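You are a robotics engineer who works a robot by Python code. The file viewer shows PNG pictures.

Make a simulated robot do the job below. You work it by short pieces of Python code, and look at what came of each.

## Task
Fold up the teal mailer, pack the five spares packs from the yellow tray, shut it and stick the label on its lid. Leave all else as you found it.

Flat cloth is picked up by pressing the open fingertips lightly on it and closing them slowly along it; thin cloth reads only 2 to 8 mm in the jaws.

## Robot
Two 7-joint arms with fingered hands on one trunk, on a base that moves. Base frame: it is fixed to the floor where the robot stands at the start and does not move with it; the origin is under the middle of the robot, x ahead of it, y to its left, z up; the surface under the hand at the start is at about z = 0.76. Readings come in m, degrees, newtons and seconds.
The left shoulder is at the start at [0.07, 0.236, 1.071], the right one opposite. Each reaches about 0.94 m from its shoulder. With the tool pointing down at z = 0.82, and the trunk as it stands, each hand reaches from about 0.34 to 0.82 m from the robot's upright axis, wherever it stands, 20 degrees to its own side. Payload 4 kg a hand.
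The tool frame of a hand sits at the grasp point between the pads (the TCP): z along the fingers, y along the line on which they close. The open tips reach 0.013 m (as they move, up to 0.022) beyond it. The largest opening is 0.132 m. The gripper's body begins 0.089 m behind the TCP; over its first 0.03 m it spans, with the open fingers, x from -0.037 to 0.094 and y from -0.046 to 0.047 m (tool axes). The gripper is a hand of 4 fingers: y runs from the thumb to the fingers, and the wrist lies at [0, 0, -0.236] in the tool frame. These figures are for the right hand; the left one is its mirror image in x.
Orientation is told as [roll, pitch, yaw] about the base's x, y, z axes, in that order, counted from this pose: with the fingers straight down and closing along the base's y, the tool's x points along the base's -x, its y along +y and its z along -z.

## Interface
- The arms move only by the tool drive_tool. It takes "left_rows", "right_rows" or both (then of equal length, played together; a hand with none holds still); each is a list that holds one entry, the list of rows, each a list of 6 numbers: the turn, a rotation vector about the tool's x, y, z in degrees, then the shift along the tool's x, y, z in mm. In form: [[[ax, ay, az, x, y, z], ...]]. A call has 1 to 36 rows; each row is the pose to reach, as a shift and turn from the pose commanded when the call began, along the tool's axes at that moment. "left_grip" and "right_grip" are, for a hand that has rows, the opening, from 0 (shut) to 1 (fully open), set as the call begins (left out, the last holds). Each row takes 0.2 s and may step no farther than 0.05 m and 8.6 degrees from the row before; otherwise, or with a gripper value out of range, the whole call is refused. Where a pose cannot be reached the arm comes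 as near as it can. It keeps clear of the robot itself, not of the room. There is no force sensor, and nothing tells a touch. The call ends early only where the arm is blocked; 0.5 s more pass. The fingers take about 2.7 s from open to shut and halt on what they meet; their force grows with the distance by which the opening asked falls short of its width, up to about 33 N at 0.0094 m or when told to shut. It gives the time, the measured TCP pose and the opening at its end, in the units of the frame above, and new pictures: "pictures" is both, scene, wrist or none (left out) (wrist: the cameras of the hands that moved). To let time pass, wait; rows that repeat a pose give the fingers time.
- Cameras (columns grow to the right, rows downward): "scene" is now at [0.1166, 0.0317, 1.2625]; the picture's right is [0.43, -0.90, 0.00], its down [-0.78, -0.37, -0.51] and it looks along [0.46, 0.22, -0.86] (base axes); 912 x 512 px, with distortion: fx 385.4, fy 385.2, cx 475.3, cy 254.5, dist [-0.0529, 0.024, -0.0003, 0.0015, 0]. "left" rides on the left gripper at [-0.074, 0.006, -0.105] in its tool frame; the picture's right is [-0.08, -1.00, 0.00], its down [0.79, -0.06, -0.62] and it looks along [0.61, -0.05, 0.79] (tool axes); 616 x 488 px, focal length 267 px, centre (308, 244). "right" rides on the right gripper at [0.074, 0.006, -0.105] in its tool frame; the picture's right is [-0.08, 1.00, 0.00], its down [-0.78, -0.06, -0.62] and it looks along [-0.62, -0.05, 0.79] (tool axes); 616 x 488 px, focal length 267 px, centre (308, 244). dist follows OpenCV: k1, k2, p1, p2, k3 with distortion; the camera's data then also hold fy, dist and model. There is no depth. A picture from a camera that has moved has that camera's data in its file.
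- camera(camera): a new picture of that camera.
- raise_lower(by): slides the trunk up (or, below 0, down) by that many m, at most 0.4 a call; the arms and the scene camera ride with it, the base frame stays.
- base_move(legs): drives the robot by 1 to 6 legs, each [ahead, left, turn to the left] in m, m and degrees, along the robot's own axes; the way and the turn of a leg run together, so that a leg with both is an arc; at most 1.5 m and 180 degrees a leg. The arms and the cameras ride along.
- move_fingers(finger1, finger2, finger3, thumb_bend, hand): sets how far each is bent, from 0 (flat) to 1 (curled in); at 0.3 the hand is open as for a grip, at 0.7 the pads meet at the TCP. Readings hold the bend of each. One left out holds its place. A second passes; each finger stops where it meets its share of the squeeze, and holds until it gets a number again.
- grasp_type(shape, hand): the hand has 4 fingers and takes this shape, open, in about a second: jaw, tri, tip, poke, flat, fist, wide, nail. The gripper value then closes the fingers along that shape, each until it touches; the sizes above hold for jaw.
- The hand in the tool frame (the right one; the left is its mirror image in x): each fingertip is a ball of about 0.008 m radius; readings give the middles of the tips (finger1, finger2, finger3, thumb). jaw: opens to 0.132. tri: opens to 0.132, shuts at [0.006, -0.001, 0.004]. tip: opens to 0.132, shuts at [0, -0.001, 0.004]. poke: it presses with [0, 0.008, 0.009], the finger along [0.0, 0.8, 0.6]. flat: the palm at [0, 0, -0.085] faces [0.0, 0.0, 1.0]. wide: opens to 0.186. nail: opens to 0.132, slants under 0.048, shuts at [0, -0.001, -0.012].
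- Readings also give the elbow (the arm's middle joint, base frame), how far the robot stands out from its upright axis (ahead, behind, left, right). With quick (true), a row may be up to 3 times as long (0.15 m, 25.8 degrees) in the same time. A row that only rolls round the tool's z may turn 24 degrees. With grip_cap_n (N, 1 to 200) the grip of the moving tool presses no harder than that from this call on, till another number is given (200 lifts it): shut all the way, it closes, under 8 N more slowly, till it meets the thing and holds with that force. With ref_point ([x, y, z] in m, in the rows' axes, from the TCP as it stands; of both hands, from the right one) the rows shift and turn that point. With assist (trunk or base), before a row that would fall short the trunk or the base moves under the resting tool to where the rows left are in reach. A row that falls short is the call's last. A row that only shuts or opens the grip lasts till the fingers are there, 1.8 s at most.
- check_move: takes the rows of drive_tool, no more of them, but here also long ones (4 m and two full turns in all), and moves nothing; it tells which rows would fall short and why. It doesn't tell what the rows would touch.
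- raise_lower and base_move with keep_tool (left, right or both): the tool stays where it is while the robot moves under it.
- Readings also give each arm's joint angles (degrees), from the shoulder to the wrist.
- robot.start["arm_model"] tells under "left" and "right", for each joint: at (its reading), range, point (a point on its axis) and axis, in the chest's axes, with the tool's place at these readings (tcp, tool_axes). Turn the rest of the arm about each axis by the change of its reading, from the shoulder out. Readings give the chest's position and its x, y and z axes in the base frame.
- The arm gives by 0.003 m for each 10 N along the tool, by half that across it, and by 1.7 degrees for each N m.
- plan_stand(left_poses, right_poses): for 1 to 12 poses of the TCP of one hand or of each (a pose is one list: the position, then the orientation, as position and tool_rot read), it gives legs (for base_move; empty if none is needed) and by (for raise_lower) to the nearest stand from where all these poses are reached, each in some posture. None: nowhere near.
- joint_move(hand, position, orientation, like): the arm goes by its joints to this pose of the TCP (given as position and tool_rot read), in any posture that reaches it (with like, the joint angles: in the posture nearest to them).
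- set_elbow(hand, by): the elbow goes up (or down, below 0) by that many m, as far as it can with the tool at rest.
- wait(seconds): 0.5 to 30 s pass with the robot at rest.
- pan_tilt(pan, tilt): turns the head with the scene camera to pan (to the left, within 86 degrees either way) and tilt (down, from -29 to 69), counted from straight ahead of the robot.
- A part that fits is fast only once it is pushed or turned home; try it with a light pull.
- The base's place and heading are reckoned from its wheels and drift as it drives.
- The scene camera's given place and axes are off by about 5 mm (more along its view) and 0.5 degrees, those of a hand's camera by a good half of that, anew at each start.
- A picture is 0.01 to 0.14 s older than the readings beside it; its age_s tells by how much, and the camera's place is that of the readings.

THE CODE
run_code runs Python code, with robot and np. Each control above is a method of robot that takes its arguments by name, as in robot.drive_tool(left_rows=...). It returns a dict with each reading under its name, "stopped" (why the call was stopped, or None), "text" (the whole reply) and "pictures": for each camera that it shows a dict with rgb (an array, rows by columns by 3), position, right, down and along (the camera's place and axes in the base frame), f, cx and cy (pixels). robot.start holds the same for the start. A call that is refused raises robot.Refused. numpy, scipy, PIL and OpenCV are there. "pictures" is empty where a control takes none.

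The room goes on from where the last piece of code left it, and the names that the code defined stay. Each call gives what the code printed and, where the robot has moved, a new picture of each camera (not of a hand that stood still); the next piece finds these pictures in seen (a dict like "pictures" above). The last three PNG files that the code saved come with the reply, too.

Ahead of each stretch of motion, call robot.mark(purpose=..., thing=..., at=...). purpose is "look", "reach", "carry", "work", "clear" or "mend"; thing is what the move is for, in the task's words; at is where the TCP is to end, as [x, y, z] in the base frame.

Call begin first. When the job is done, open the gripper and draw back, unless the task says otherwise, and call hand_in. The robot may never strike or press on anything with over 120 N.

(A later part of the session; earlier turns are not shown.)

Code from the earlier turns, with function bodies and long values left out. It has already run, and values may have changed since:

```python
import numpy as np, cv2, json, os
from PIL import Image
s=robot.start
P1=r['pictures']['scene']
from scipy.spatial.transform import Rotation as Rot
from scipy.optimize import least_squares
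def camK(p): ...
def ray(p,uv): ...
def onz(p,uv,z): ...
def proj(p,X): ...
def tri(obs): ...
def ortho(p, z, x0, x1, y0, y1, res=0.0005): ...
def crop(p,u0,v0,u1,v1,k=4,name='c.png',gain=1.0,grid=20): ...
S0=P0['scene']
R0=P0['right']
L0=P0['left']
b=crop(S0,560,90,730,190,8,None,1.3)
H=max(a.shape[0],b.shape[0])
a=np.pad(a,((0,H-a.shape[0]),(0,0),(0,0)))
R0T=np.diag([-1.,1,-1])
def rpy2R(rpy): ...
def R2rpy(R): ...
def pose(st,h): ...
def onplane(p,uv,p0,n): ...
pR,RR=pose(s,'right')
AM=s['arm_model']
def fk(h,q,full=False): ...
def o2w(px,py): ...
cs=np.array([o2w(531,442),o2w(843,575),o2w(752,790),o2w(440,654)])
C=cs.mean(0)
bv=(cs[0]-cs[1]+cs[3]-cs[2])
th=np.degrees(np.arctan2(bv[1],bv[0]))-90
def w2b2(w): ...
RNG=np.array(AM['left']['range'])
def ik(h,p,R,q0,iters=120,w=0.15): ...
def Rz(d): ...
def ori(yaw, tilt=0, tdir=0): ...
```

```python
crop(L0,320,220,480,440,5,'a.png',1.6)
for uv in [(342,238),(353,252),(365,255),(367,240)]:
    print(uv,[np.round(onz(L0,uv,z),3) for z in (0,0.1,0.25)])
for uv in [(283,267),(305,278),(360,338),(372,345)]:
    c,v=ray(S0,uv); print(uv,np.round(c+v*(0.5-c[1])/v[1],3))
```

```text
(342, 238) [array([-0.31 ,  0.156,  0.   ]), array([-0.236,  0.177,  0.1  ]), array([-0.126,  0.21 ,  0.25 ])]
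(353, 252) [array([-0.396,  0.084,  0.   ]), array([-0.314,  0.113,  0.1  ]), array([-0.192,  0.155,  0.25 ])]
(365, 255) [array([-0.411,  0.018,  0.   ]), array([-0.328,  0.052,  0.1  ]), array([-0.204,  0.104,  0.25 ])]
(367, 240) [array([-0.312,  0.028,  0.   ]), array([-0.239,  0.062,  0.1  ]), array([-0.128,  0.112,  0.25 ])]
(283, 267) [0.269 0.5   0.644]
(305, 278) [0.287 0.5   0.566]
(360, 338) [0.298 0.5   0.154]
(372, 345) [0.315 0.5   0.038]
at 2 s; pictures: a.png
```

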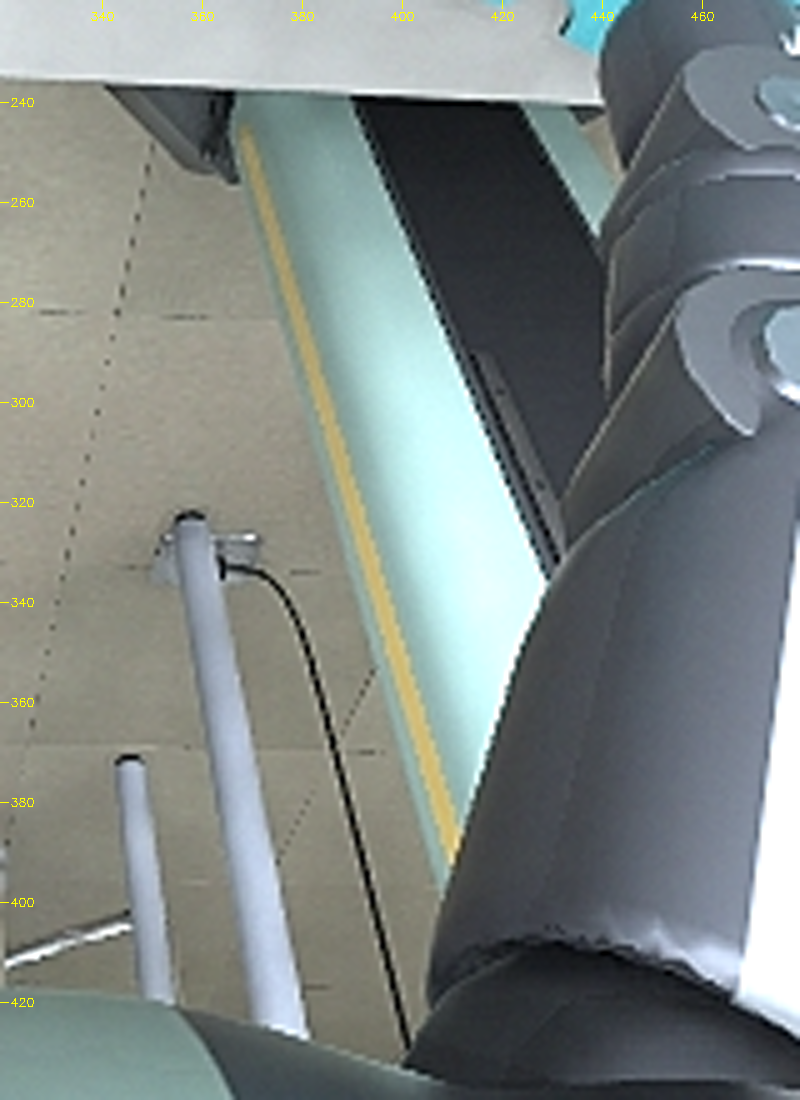

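```python
robot.mark(purpose="reach",thing="teal mailer",at=[0.42,0.17,0.78])
r=robot.raise_lower(by=0.2,keep_tool="both")
print(r['text'])
P2=robot.camera(camera="scene")['pictures']['scene']
crop(P2,380,100,740,420,4,'a.png',1.2)
```

```text
time_s: 5.2
left_position: [0.3991, 0.3816, 0.9614]
left_tool_rot: [-0.1, 0.2, 0.0]
left_gripper_width: 0.1319
left_shape: jaw
left_bend: [0.3, 0.3, 0.3, 0.3]
left_fingertips: [[-0.0225, 0.0737, 0.0054], [-0.0005, 0.0736, 0.0047], [0.0229, 0.0736, 0.0052], [0.0001, -0.0764, 0.0027]]
left_joint angles: [-29.7, 124.9, 11.8, 127.0, -54.4, 11.0, -126.5]
left_elbow: [0.1995, 0.5169, 1.4303]
right_position: [0.5603, -0.0023, 0.9007]
right_tool_rot: [-0.1, 0.1, 0.0]
right_gripper_width: 0.1319
right_shape: jaw
right_bend: [0.3, 0.3, 0.3, 0.3]
right_fingertips: [[0.0232, 0.0739, 0.005], [0.0003, 0.0734, 0.0049], [-0.0239, 0.0741, 0.0051], [0.0001, -0.075, 0.0044]]
right_joint angles: [98.2, 4.9, -113.6, 78.1, -69.2, 12.5, 73.8]
right_elbow: [0.4143, -0.234, 1.3088]
trunk travel left (down, up): [-0.75, 0.19]
robot x, y, heading: [-0.0013, 0.0011, 0.1]
stands out: [0.608, 0.288, 0.604, 0.311]
chest position: [0.004, 0.0019, 1.2686]
chest axes: [[1.0, 0.0, -0.0035], [0.0, 1.0, -0.0015], [0.0035, 0.0015, 1.0]]
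head pan, tilt: [-40.0, 45.1]
at 5 s; pictures: scene, a.png
```

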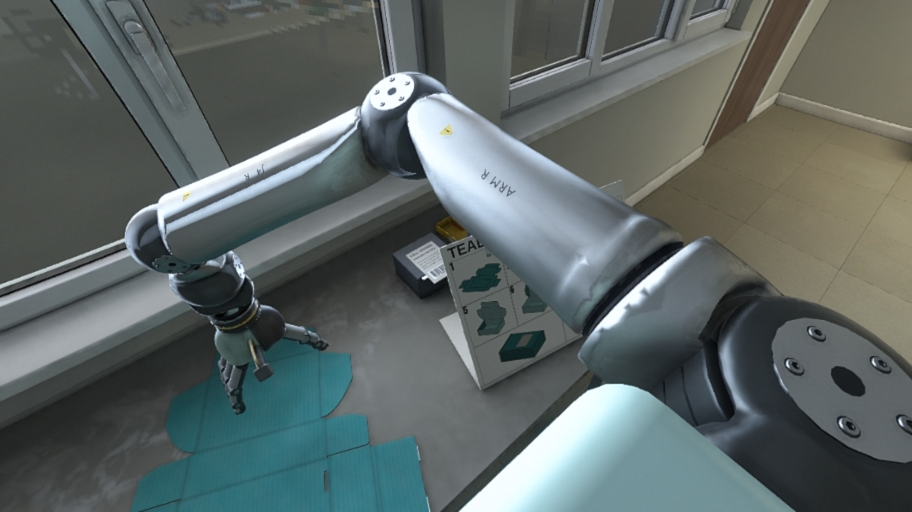

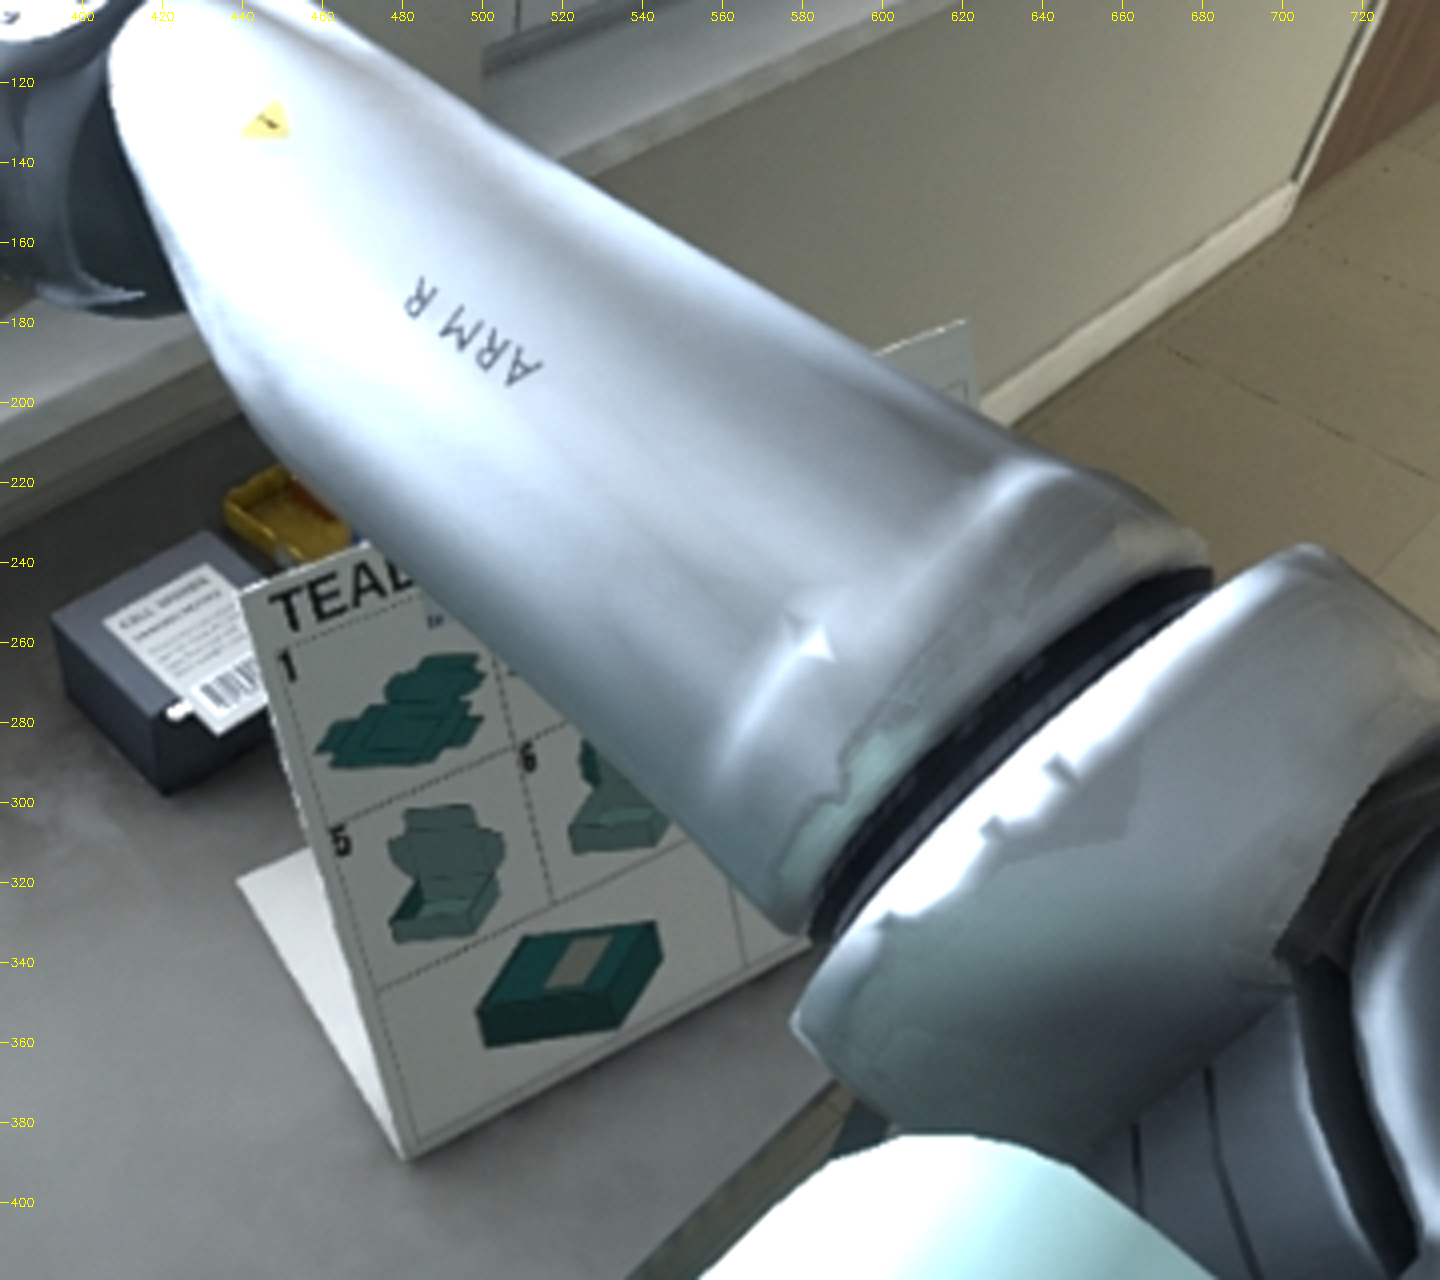

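```python
print('card top',tri([(P1,(428,141)),(P2,(439,247))]),tri([(P1,(651,84)),(P2,(620,180))]))
def leg_to(st,x,y,hd):
    x0,y0,h0=st['robot x, y, heading']; dth=np.radians(hd-h0)
    d=Rz(-h0)[:2,:2]@np.array([x-x0,y-y0])
    V=np.eye(2) if abs(dth)<1e-6 else np.array([[np.sin(dth),-(1-np.cos(dth))],[1-np.cos(dth),np.sin(dth)]])/dth
    l=np.linalg.solve(V,d); return [float(l[0]),float(l[1]),float(hd-h0)]
leg=leg_to(r,-0.115,0.33,-23.3); print(leg)
r=robot.base_move(legs=[leg])
Pb=r['pictures']['scene']
r=robot.pan_tilt(pan=0,tilt=55)
print(r['text'])
st=r
S1=r['pictures']['scene']
Image.fromarray(Pb['rgb']).resize((1824,1024),Image.LANCZOS).save('s1.png')
```

```text
card top (array([ 0.5196, -0.3083,  1.0234]), [array([ 0.6, -0.1]), array([-0.5,  0.1])]) (array([ 0.4372, -0.7153,  1.026 ]), [array([-0.8, -0.1]), array([0.6, 0.2])])
[-0.1787519451474336, 0.3014101309500329, -23.400000000000002]
time_s: 9.4
left_position: [0.4075, 0.5112, 0.9628]
left_tool_rot: [-0.1, 0.1, -24.1]
left_gripper_width: 0.1319
left_shape: jaw
left_bend: [0.3, 0.3, 0.3, 0.3]
left_fingertips: [[-0.0225, 0.0737, 0.0054], [-0.0005, 0.0736, 0.0047], [0.0229, 0.0736, 0.0052], [0.0001, -0.0764, 0.0027]]
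left_joint angles: [-29.4, 124.9, 11.8, 127.1, -54.5, 11.2, -126.5]
left_elbow: [0.2782, 0.7173, 1.431]
right_position: [0.3974, 0.0957, 0.902]
right_tool_rot: [-0.1, 0.1, -24.1]
right_gripper_width: 0.1319
right_shape: jaw
right_bend: [0.3, 0.3, 0.3, 0.3]
right_fingertips: [[0.0232, 0.0739, 0.005], [0.0003, 0.0734, 0.0049], [-0.0239, 0.0741, 0.0051], [0.0001, -0.075, 0.0044]]
right_joint angles: [98.3, 4.7, -113.5, 78.0, -69.3, 12.6, 73.9]
right_elbow: [0.1721, -0.06, 1.3031]
trunk travel left (down, up): [-0.748, 0.192]
robot x, y, heading: [-0.1119, 0.3247, -24.2]
stands out: [0.608, 0.288, 0.604, 0.31]
chest position: [-0.1081, 0.3247, 1.2686]
chest axes: [[0.9127, -0.4087, -0.0035], [0.4087, 0.9127, -0.0015], [0.0038, 0.0, 1.0]]
head pan, tilt: [0.0, 55.1]
at 9 s; pictures: scene, right, left, s1.png
```

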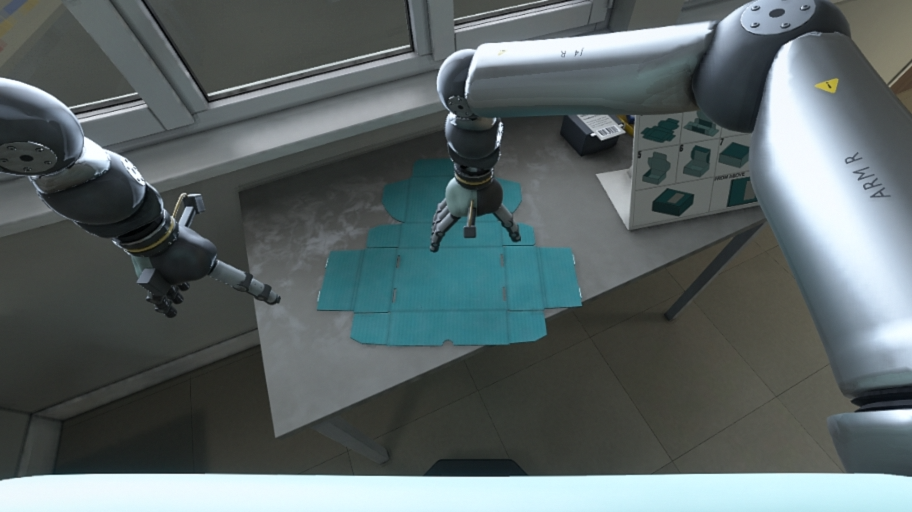

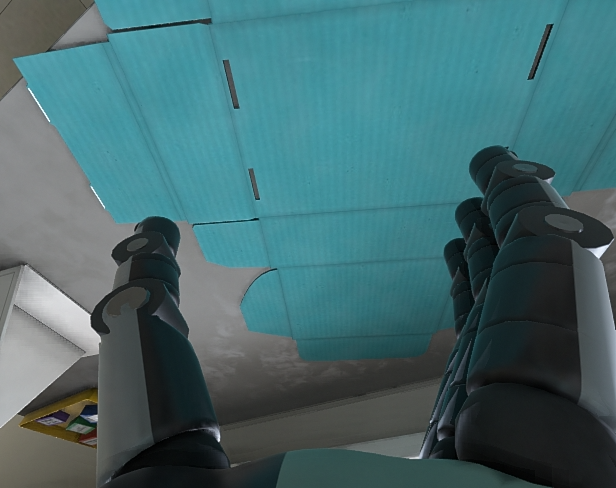

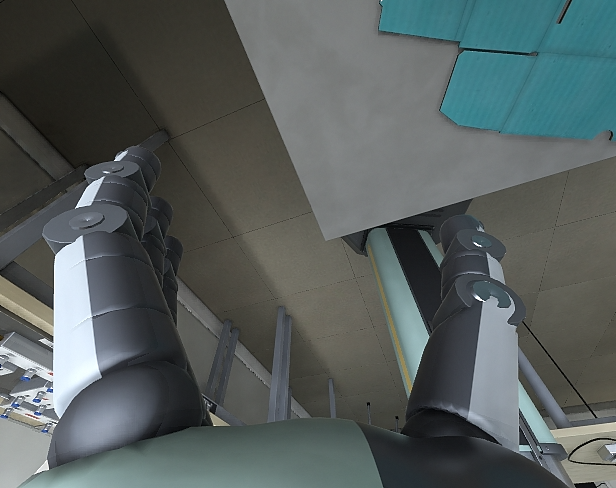

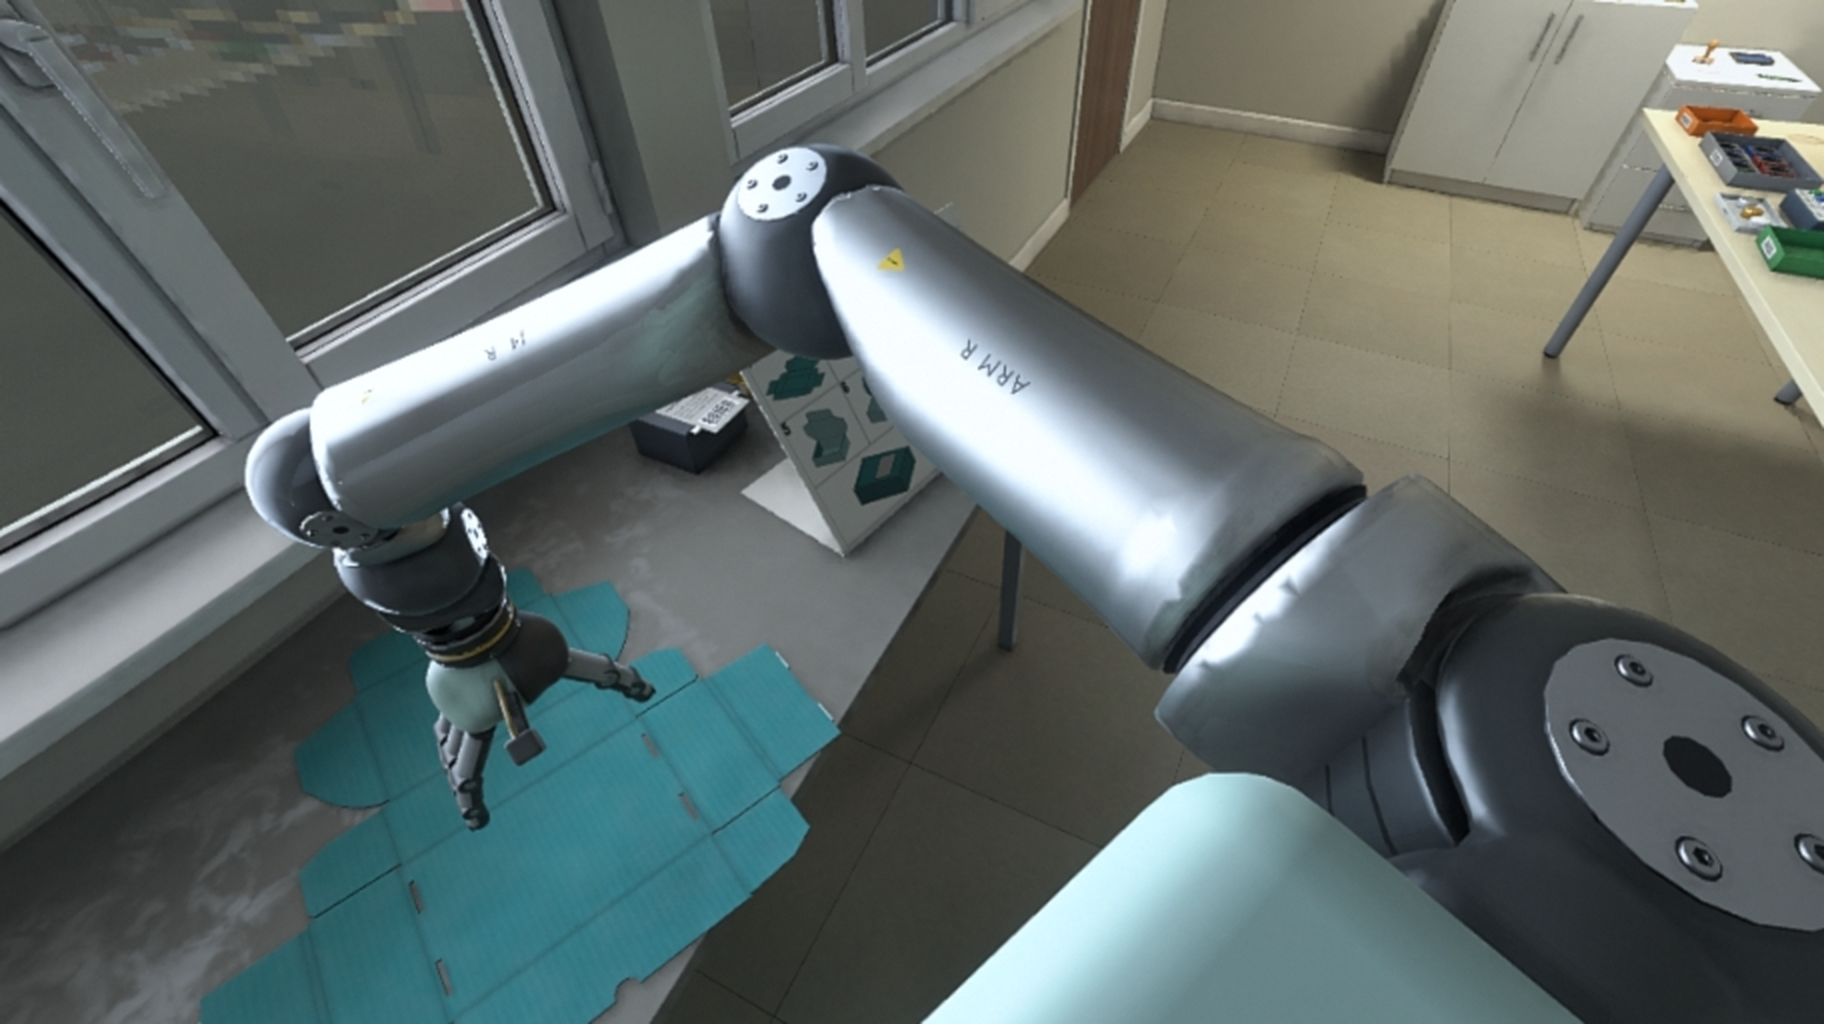

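```python
R1=robot.camera(camera="right")['pictures']['right']; L1=robot.camera(camera="left")['pictures']['left']
def rect(p,O,U,V,nu,nv):
    uu,vv=np.meshgrid(np.linspace(0,1,nu),np.linspace(0,1,nv))
    P=O+uu.reshape(-1,1)*U+vv.reshape(-1,1)*V
    uv=proj(p,P).astype(np.float32)
    return cv2.remap(p['rgb'],uv[:,0].reshape(nv,nu),uv[:,1].reshape(nv,nu),cv2.INTER_CUBIC)
crop(S1,610,95,780,240,8,'a.png',1.3)
def bortho(p,Cxy,th,z,a0=-0.18,a1=0.39,b0=-0.3,b1=0.3,res=0.0005):
    Rb=Rz(th); O=np.r_[Cxy,z]+Rb@np.array([a1,b1,0])
    return rect(p,O,Rb@np.array([0,b0-b1,0]),Rb@np.array([a0-a1,0,0]),int(round((b1-b0)/res))+1,int(round((a1-a0)/res))+1)
Image.fromarray(bortho(R1,C,th,0.762)).save('b.png')
Image.fromarray(bortho(S1,C,th,0.762)).save('c.png')
```

```text
at 9 s; pictures: a.png, b.png, c.png
```

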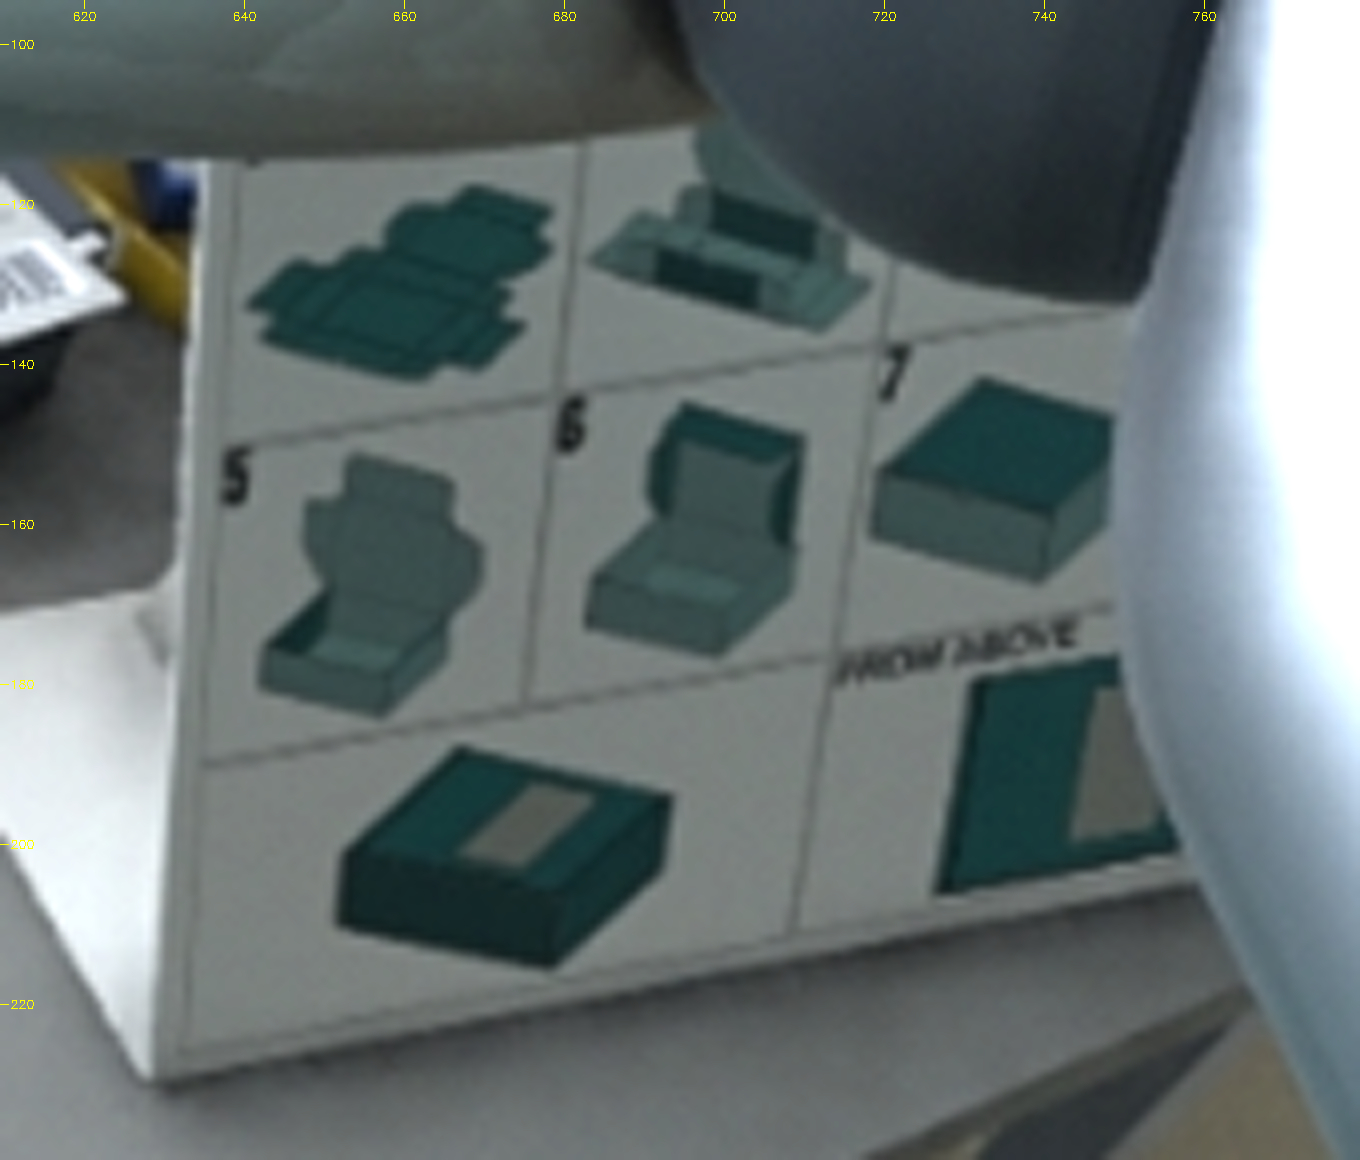

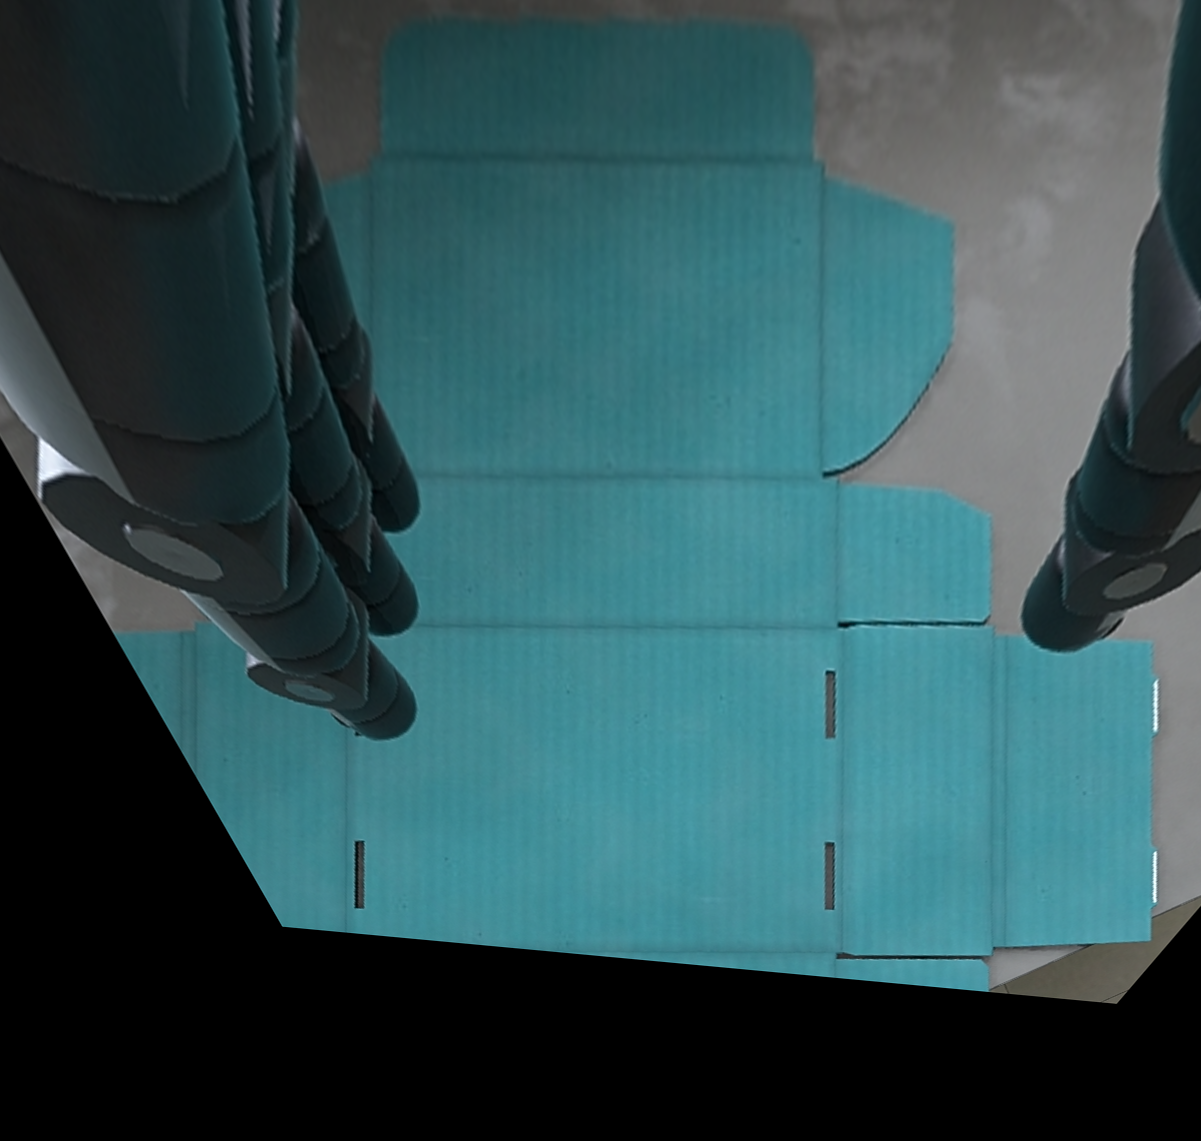

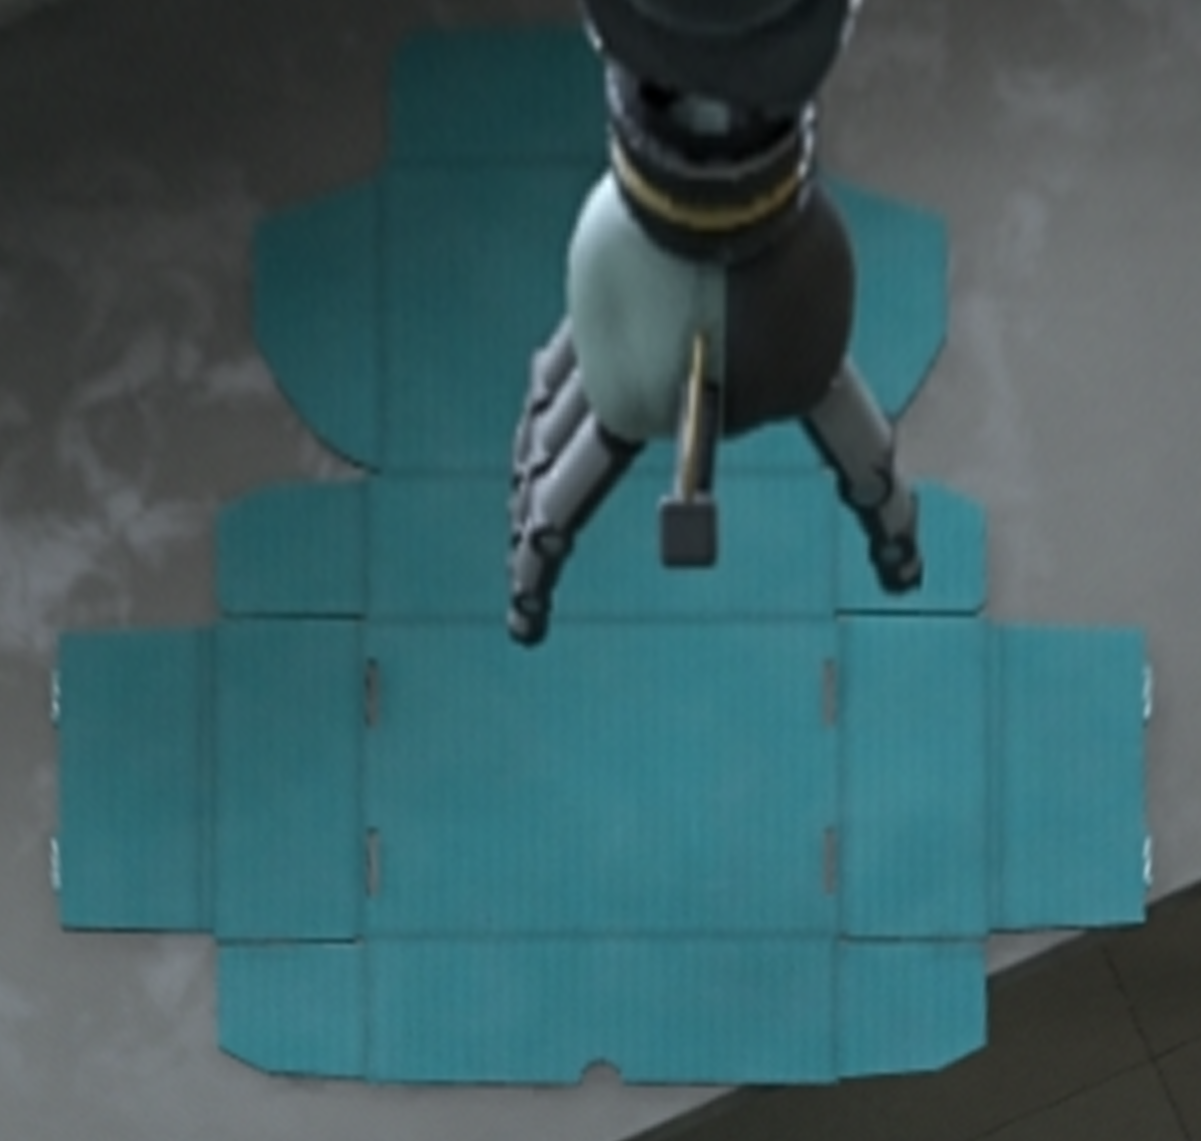

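```python
from scipy.ndimage import map_coordinates, gaussian_filter
GN=['Lb','Da','Le','Hb','Hf','Dl','Ll','Tk','Lt','Wg','Ee','Ho','St','Hi','Di','s0','s1','sa0','sa1']
G0=dict(Lb=120.3,Da=79.5,Le=117.4,Hb=72.3,Hf=71,Dl=153.3,Ll=110.1,Tk=68,Lt=105,Wg=63.5,Ee=74,Ho=72.7,St=6.3,Hi=71,Di=72.5,s0=112,s1=116.4,sa0=24.7,sa1=57)
def segs(g):
    # (p0,p1,type, outward normal) type e: teal edge, c: crease
    o=[];Da=g['Da'];Lb=g['Lb'];a1=Da+g['Hb'];a2=a1+g['Dl'];a3=a2+g['Tk'];b1=Lb+g['Ho'];b2=b1+g['St'];b3=b2+g['Hi']
    for a in (-Da,Da,a1,a2): o.append(((a,-100),(a,100),'c',(1,0)))
    o.append(((a3,-85),(a3,85),'e',(1,0)))
    for s_ in (1,-1):
        o.append(((-Da-g['Hf'],s_*20),(-Da-g['Hf'],s_*110),'e',(-1,0)))
        o.append(((-20,s_*Lb),(20,s_*Lb),'c',(0,s_)))
        o.append(((Da+8,s_*g['Le']),(a1-8,s_*g['Le']),'c',(0,s_)))
        o.append(((-Da-60,s_*g['Le']),(-Da-8,s_*g['Le']),'c',(0,s_)))
        o.append(((a1+10,s_*g['Ll']),(a2-15,s_*g['Ll']),'c',(0,s_)))
        o.append(((a2+8,s_*g['Lt']),(a2+45,s_*g['Lt']),'e',(0,s_)))
        o.append(((a1+70,s_*(g['Ll']+g['Wg'])),(a1+118,s_*(g['Ll']+g['Wg'])),'e',(0,s_)))
        o.append(((-20,s_*b3),(20,s_*b3),'e',(0,s_)))
        o.append(((-60,s_*b1),(60,s_*b1),'c2',(0,s_)))
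        o.append(((-60,s_*b2),(60,s_*b2),'c2',(0,s_)))
        for t in (1,-1):
            o.append(((t*(Da+10),s_*(g['Le']+g['Ee'])),(t*(Da+48),s_*(g['Le']+g['Ee'])),'e',(0,s_)))
            o.append(((t*g['Di'],s_*(b3-25)),(t*g['Di'],s_*(b3-5)),'e',(t,0)))
            o.append(((t*30,s_*(g['s0']+g['s1'])/2),(t*52,s_*(g['s0']+g['s1'])/2),'s',(0,s_)))
    return o
def fixcam(p,e):
    q=dict(p); Rm=np.array([p['right'],p['down'],p['along']],float)
    q['position']=np.array(p['position'])+Rm.T@e[:3]
    Rn=Rot.from_rotvec(e[3:6]).as_matrix()@Rm
    q['right'],q['down'],q['along']=Rn; return q
views=[('scene',S0,0),('right',R0,0),('left',L0,0),('scene',P1,0),('scene',P2,0),('scene',S1,1),('right',R1,1),('left',L1,1),('scene',Pb,1)]
def unpack(x):
    g=dict(zip(GN,x[:19])); poses=[x[19:22],x[22:25]]; z=x[25]
    E=dict(scene=x[26:32],right=x[32:38],left=x[38:44]); return g,poses,z,E
x0=np.r_[[G0[k] for k in GN],C,th,C+[-0.004,0.0],th,0.763,np.zeros(18)]
def b2w(ab,ps,z):
    ab=np.atleast_2d(ab)/1000; return np.c_[ab@Rz(ps[2])[:2,:2].T+ps[:2],np.full(len(ab),z)]
chans=[]
for c,p,k in views:
    im=p['rgb'].astype(float); te=gaussian_filter((im[...,1]+im[...,2])/2-im[...,0],0.6)
    chans.append((te,gaussian_filter(im[...,1],0.6),te/(im[...,1]+10)))
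def measure(x,rng):
    g,poses,z,E=unpack(x); obs=[]
    for vi,(c,p,k) in enumerate(views):
        q=fixcam(p,E[c]); te,gr,ra=chans[vi]
        for si,(p0,p1,ty,n) in enumerate(segs(g)):
            p0=np.array(p0,float);p1=np.array(p1,float);n=np.array(n,float)
            if ty=='c2' and (rng>2.5 or c=='scene'): continue
            if ty=='c' and rng>5 and n[0]==0: continue
            m=max(1,int(np.linalg.norm(p1-p0)/35))
            for j in range(m):
                ts=(j+np.linspace(0,1,12))/m; off=np.arange(-rng-3,rng+3.01,0.2)
                pts=(p0+ts[:,None]*(p1-p0))[:,None,:]+off[None,:,None]*n
                uv=proj(q,b2w(pts.reshape(-1,2),poses[k],z))
                if uv.min()<3 or uv[:,0].max()>te.shape[1]-4 or uv[:,1].max()>te.shape[0]-4: continue
                T,Gc,Ra=[map_coordinates(ch,[uv[:,1],uv[:,0]],order=3,prefilter=False).reshape(12,-1) for ch in (te,gr,ra)]
                if T[:,0].min()<25 or Gc[:,0].min()<55: continue
                Tm=T.mean(0);Gm=Gc.mean(0)
                if ty=='e':
                    if Tm[-1]>0.4*Tm[0] or Tm.std()<5: continue
                    f=-np.gradient(Tm)
                elif ty=='s':
                    if T[:,-1].min()<25: continue
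                    f=-Tm
                else:
                    if T.min()<25: continue
                    f=-(Gm-np.polyval(np.polyfit(off,Gm,1),off))
                    if f.max()<1.2: continue
                f=np.where(np.abs(off)<=rng,f,-1e9); i=f.argmax()
                if abs(off[i])>rng-0.3: continue
                tm=ts.mean(); u=proj(q,b2w(p0+tm*(p1-p0)+off[i]*n,poses[k],z))[0]
                obs.append((vi,si,tm,u))
    return obs
def resid(x,obs):
    g,poses,z,E=unpack(x); sg=segs(g); out=[]
    for vi,(c,p,k) in enumerate(views):
        ob=[o for o in obs if o[0]==vi]
        if not ob: continue
        q=fixcam(p,E[c])
        A=np.array([np.array(sg[o[1]][0])+o[2]*(np.array(sg[o[1]][1])-sg[o[1]][0]) for o in ob]); D=np.array([np.array(sg[o[1]][1],float)-sg[o[1]][0] for o in ob]); D/=np.linalg.norm(D,axis=1)[:,None]
        u0=proj(q,b2w(A,poses[k],z)); u1=proj(q,b2w(A+D,poses[k],z)); t=u1-u0; t/=np.linalg.norm(t,axis=1)[:,None]
        d=np.array([o[3] for o in ob])-u0; out.append((d[:,0]*t[:,1]-d[:,1]*t[:,0])/0.5)
    pri=np.r_[(x[:19]-x0[:19])/4,E['scene']/np.r_[0.004,0.004,0.006,[0.007]*3],E['right']/np.r_[0.002,0.002,0.004,[0.004]*3],E['left']/np.r_[0.002,0.002,0.004,[0.004]*3]]
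    return np.r_[np.concatenate(out),pri]
x=x0.copy()
for rng in (12,8,4,2.5,2.5):
    obs=measure(x,rng); sol=least_squares(resid,x,args=(obs,),loss='soft_l1',x_scale=np.r_[np.ones(19),.001,.001,.1,.001,.001,.1,np.ones(19)*.001]); x=sol.x
    print(rng,len(obs),np.median(np.abs(sol.fun[:len(obs)]))*0.5,np.bincount([o[0] for o in obs]))
g,poses,zb,E=unpack(x); print({k:round(v,1) for k,v in g.items()},poses,zb); print(E)
cov=np.linalg.inv(sol.jac.T@sol.jac); print('sd',np.sqrt(np.diag(cov))[19:])
```

```text
12 207 0.07458987428594568 [42 18 13 25 16 35 27  5 26]
8 206 0.09096303343319245 [42 18 13 24 17 33 27  5 27]
4 262 0.08456491548330801 [54 21 15 31 26 39 34  6 36]
2.5 270 0.07957579427598209 [54 21 18 30 26 39 40  6 36]
2.5 270 0.06603428770219007 [54 21 18 30 26 39 40  6 36]
{'Lb': np.float64(120.4), 'Da': np.float64(78.9), 'Le': np.float64(117.4), 'Hb': np.float64(73.0), 'Hf': np.float64(73.3), 'Dl': np.float64(154.5), 'Ll': np.float64(109.3), 'Tk': np.float64(66.9), 'Lt': np.float64(105.0), 'Wg': np.float64(63.9), 'Ee': np.float64(74.8), 'Ho': np.float64(73.0), 'St': np.float64(6.9), 'Hi': np.float64(71.3), 'Di': np.float64(73.9), 's0': np.float64(112.1), 's1': np.float64(116.5), 'sa0': np.float64(24.7), 'sa1': np.float64(57.0)} [array([  0.4199,   0.1484, -23.1128]), array([  0.4178,   0.1489, -23.316 ])] 0.7630467154187732
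{'scene': array([ 0.0048, -0.0026, -0.002 ,  0.0046,  0.0029, -0.0036]), 'right': array([-0.0023,  0.0016,  0.0085, -0.0003,  0.0018,  0.0046]), 'left': array([ 0.0003,  0.0008,  0.0007,  0.0048, -0.0013, -0.0013])}
sd [0.0011 0.0011 0.1305 0.001  0.0014 0.1323 0.0024 0.0008 0.0015 0.0018 0.0011 0.0016 0.0018 0.0013 0.0017 0.0019 0.0014 0.0023 0.0022 0.0014 0.0017 0.0023
 0.0044 0.0026 0.0027]
at 9 s; pictures: none, as the robot has not moved
```

```python
from scipy.interpolate import PchipInterpolator, CubicSpline
from scipy.spatial.transform import Slerp, RotationSpline
G=dict(g); ECAM=E
BX=dict(c=np.array([0.4178,0.1489]),th=-23.32,z=0.763)
def W(a,b,z,B=None):
    B=B or BX; return np.r_[B['c'],B['z']]+Rz(B['th'])@np.array([a,b,z])/1000
def Bc(p,B=None):
    B=B or BX; return Rz(B['th']).T@(np.array(p)-np.r_[B['c'],B['z']])*1000
def BO(yaw,tilt=0,tdir=0): return Rz(BX['th'])@ori(yaw,tilt,tdir)
def cam(n): return fixcam(robot.camera(camera=n)['pictures'][n],ECAM[n])
def sn(n): return fixcam(seen[n],ECAM[n])
CMD={}
def sync(*hs):
    for h in hs or ('left','right'): CMD[h]=pose(st,h)
sync()
def at(tip_w,R,tip_t): return (np.array(tip_w)-R@np.array(tip_t),R)
def dense(keys,smooth=True):
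    P=np.array([k[0] for k in keys]); Rs=Rot.from_matrix([k[1] for k in keys])
    d=np.maximum(np.linalg.norm(np.diff(P,axis=0),axis=1)/0.05,np.degrees((Rs[:-1].inv()*Rs[1:]).magnitude())/8.6)+1e-3
    t=np.r_[0,np.cumsum(d)]; T=np.linspace(0,t[-1],600)
    Pp=PchipInterpolator(t,P)(T) if smooth and len(keys)>2 else np.stack([np.interp(T,t,P[:,i]) for i in range(3)],1)
    return Pp,Slerp(t,Rs)(T)
def path(h,keys,v=0.03,w=7.0,n=None,start=None,smooth=True,ease=0.35):
    keys=[start or CMD[h]]+list(keys); P,Rs=dense(keys,smooth)
    c=np.maximum(np.linalg.norm(np.diff(P,axis=0),axis=1)/v,np.degrees((Rs[:-1].inv()*Rs[1:]).magnitude())/w)+1e-9
    c=np.r_[0,np.cumsum(c)]
    n=n or max(1,int(np.ceil(c[-1]*(1+ease/2))))
    u=np.arange(1,n+1)/n; u=(1-ease)*u+ease*(3*u*u-2*u**3)
    idx=np.clip(np.searchsorted(c,u*c[-1]),0,len(c)-1); idx[-1]=len(c)-1
    return [(P[i],Rs[int(i)].as_matrix()) for i in idx]
def rows_of(h,ps):
    p0,R0_=CMD[h]
    rv=[Rot.from_matrix(R0_.T@R).as_rotvec(degrees=True) for p,R in ps]
    return [[float(v) for v in np.r_[r_,1000*R0_.T@(p-p0)]] for r_,(p,R) in zip(rv,ps)]
def mkargs(left,right):
    n=max(len(left or []),len(right or [])); a={}
    for h,ps in (('left',left),('right',right)):
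        if ps: a[h+'_rows']=[rows_of(h,list(ps)+[ps[-1]]*(n-len(ps)))]
    return a
def chk(left=None,right=None):
    t=robot.check_move(**mkargs(left,right))['text']; print('CHECK',len(left or []),len(right or []),t); return t
def tips(h,s_=None):
    s_=s_ or st; p,R=pose(s_,h); return np.array([p+R@np.array(t) for t in s_[h+'_fingertips']])
def rep(hs=('left','right')):
    print('t',st['time_s'],'stopped',st['stopped'],'trunk',st['chest position'][2])
    for h in hs:
        p,R=pose(st,h); e=Rot.from_matrix(R@CMD[h][1].T).as_rotvec(degrees=True)
        print(h,'tcp(box)',np.round(Bc(p),1),'err mm',np.round(Rz(BX['th']).T@(p-CMD[h][0])*1000,1),'deg',np.round(Rz(BX['th']).T@e,1),'w',st[h+'_gripper_width'],'bend',st[h+'_bend'])
        print('   tips',np.round([Bc(t) for t in tips(h)],1).tolist(),'q',st[h+'_joint angles'])
def go(left=None,right=None,quiet=False,**kw):
    global st
    st=robot.drive_tool(**mkargs(left,right),**kw)
    for h,ps in (('left',left),('right',right)):
        if ps: CMD[h]=ps[-1]
    if st['stopped']: print(st['text'])
    if not quiet: rep([h for h,ps in (('left',left),('right',right)) if ps])
    return st
FT=np.array([0,0.041,0.013])   # middle finger tip at half opening (guess)
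kR=[(W(-120,-70,130),BO(40,20,0)),at(W(-205,-90,25),BO(90,50,0),FT)]
kL=[(W(25,150,130),BO(0)),(W(25,35,30),BO(0))]
pR_=path('right',kR,v=0.035); pL_=path('left',kL,n=len(pR_))
chk(pL_,pR_)
```

```text
CHECK 18 18 left hand would fall short: row 10, 11, 12, 13, 14, 15, 16, 17, 18 (row 10: joint 1, 2 at its end (1 is at the shoulder); short by 0.028 m and 0.0 degrees; another posture of the arm reaches the last pose; with assist the robot looks for a place from which the rows are in reach)
right hand would fall short: row 15, 16, 17, 18 (row 15: joint 2, 5 at its end (1 is at the shoulder); short by 0.012 m and 6.0 degrees; another posture of the arm reaches the last pose; with assist the robot looks for a place from which the rows are in reach)
left fingertips at the last pose, as now bent (base frame): [[0.503, 0.23, 0.789], [0.482, 0.239, 0.789], [0.461, 0.248, 0.789], [0.423, 0.101, 0.79]]
right fingertips at the last pose, as now bent (base frame): [[0.158, 0.137, 0.768], [0.167, 0.158, 0.768], [0.176, 0.179, 0.768], [0.254, 0.12, 0.883]]
at 9 s; pictures: scene
```

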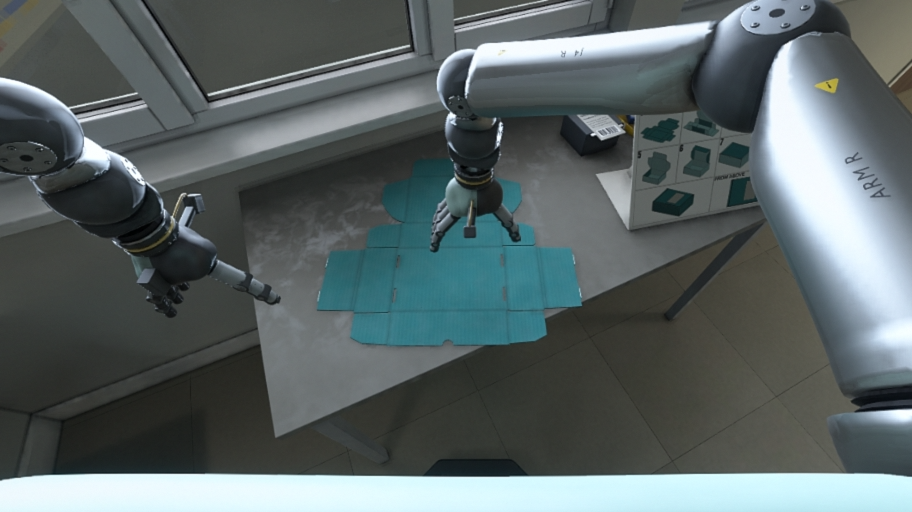

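```python
def tochest(p,R,s_=None):
    s_=s_ or st; A=np.array(s_['chest axes']).T; return A.T@(p-np.array(s_['chest position'])),A.T@R
for h in ('left','right'):
    pc,Rc=tochest(*pose(st,h)); pf,Rf=fk(h,st[h+'_joint angles']); print(h,pc-pf,Rot.from_matrix(Rc@Rf.T).as_rotvec(degrees=True))
rs=np.random.RandomState(0)
def family(h,p,R,n=24,show=True):
    pc,Rc=tochest(p,R); out=[]
    for i in range(n):
        q0=np.array([rs.uniform(-20,120),rs.uniform(0,85),rs.uniform(-130,30),rs.uniform(50,120),rs.uniform(-60,60),rs.uniform(-80,60),rs.uniform(-150,150)])
        q,e,pts=ik(h,pc,Rc,q0,iters=40,w=0.02)
        if e<1e-3: out.append((np.minimum(q-RNG[:,0],RNG[:,1]-q).min(),q,pts[3]))
    out.sort(key=lambda o:o[2][2]); last=None
    for m,q,el in out:
        if show and (last is None or np.linalg.norm(el-last)>0.05): print('   margin',round(m),'q',np.round(q),'elbow',np.round(el,2)); last=el
    return out
print('holdL'); f=family('left',*kL[-1])
print('scoop'); f=family('right',*kR[-1])
print('scoop35'); f=family('right',*at(W(-165,-100,-10),BO(90,40,0),FT))
print('end'); f=family('right',*at(W(-85,-100,50),BO(90,10,0),FT))
```

```text
left [ 0.0016  0.0035 -0.0024] [-0.0314  0.2421  0.0324]
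right [ 0.0016  0.0024 -0.0018] [-0.0162  0.205   0.0138]
holdL
   margin 10 q [  24.   -7.  -14.   80.   -1. -105.  107.] elbow [ 0.24  0.19 -0.3 ]
   margin 3 q [  36.   -1.  -40.   67.   75. -112.   52.] elbow [ 0.29  0.21 -0.27]
   margin 1 q [  69.   15.  -82.   64.  -83.  -19. -133.] elbow [ 0.39  0.29 -0.12]
   margin 14 q [  81.   14. -105.   68.  -70.   -2. -124.] elbow [ 0.4   0.29 -0.06]
   margin 15 q [  94.    8. -132.   74.  -51.   14. -110.] elbow [0.41 0.26 0.  ]
scoop
   margin 5 q [-16.  10. -65. 124.  79. -36. 154.] elbow [-0.02 -0.27 -0.34]
   margin 15 q [-24.   5. -57. 125.  69. -32. 151.] elbow [-0.06 -0.24 -0.32]
   margin 18 q [-35.  -4. -47. 126.  55. -28. 147.] elbow [-0.11 -0.19 -0.29]
   margin 6 q [  30.   25.  -84.  125.  -68. -109.  -29.] elbow [ 0.23 -0.36 -0.28]
   margin 10 q [-43. -13. -39. 126.  43. -25. 143.] elbow [-0.14 -0.14 -0.26]
   margin 8 q [  39.   26.  -95.  126.  -53. -107.  -34.] elbow [ 0.27 -0.36 -0.25]
   margin 12 q [  64.   19. -129.  128.   -2. -103.  -53.] elbow [ 0.36 -0.33 -0.16]
scoop35
   margin 5 q [ -6.   9. -60. 116.  79. -55. 156.] elbow [ 0.05 -0.27 -0.35]
   margin 15 q [-23.  -8. -40. 118.  60. -45. 143.] elbow [-0.04 -0.17 -0.32]
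   margin 7 q [-28. -16. -34. 119.  52. -41. 138.] elbow [-0.07 -0.13 -0.3 ]
   margin 10 q [ 34.  26. -78. 117. -74. -90. -27.] elbow [ 0.26 -0.36 -0.26]
   margin 23 q [  48.   32. -105.  121.   -3.  -87.  -75.] elbow [ 0.29 -0.4  -0.21]
   margin 21 q [  56.   24. -126.  118.   60.  -89. -118.] elbow [ 0.33 -0.35 -0.2 ]
end
   margin 7 q [  17.    3.  -37.  103.   22. -108. -165.] elbow [ 0.19 -0.24 -0.33]
   margin 6 q [  11.  -13.  -12.  101.  -40. -109. -130.] elbow [ 0.16 -0.15 -0.32]
   margin 1 q [ 73.  19. -90.  95. -83. -26. -17.] elbow [ 0.39 -0.32 -0.1 ]
   margin 16 q [  88.   16. -110.   98.  -68.  -15.  -10.] elbow [ 0.41 -0.31 -0.02]
   margin 25 q [  96.   12. -122.   99.  -58.   -9.   -5.] elbow [ 0.41 -0.28  0.02]
   margin 12 q [ 105.    5. -135.  101.  -45.   -3.    2.] elbow [ 0.41 -0.25  0.07]
at 9 s; pictures: none, as the robot has not moved
```

```python
import re
def chk(left=None,right=None,pr=True):
    t=robot.check_move(**mkargs(left,right))['text']; t='\n'.join(l for l in t.split('\n') if 'fingertips' not in l)
    if pr: print('CHECK',len(left or []),len(right or []),t)
    return t
for az in (0,20,35):
  for tl in (40,55):
    kR=[(W(-120,-70,130),BO(40,20,az)),at(W(-195,-100,20),BO(90+az,tl,az),FT),at(W(-185,-100,-15),BO(90+az,tl,az),FT),at(W(-165,-100,-15),BO(90+az,tl,az),FT),at(W(-145,-100,45),BO(90+az/2,30,az),FT),at(W(-85,-100,52),BO(90,10,az),FT)]
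    print(az,tl,end=' '); chk(None,path('right',kR,v=0.04))
```

```text
0 40 CHECK 0 24 every row is in reach
0 55 CHECK 0 27 right hand would fall short: row 14, 15, 16, 17, 18, 19 (row 14: the arm would meet the robot's body; short by 0.008 m and 5.0 degrees; another posture of the arm reaches the last pose; with assist the robot looks for a place from which the rows are in reach)
20 40 CHECK 0 28 every row is in reach
20 55 CHECK 0 31 right hand would fall short: row 17, 18, 19, 20, 21, 22, 23 (row 17: joint 2, 5 at its end (1 is at the shoulder); short by 0.01 m and 7.0 degrees; another posture of the arm reaches the last pose; with assist the robot looks for a place from which the rows are in reach)
35 40 CHECK 0 32 every row is in reach
35 55 CHECK 0 35 right hand would fall short: row 22, 23, 24, 25, 26, 27, 28, 29, 30, 31, 32, 33, 34, 35 (row 22: joint 3, 5 at its end (1 is at the shoulder); short by 0.006 m and 3.0 degrees; another posture of the arm reaches the last pose; with assist the robot looks for a place from which the rows are in reach)
at 9 s; pictures: scene
```

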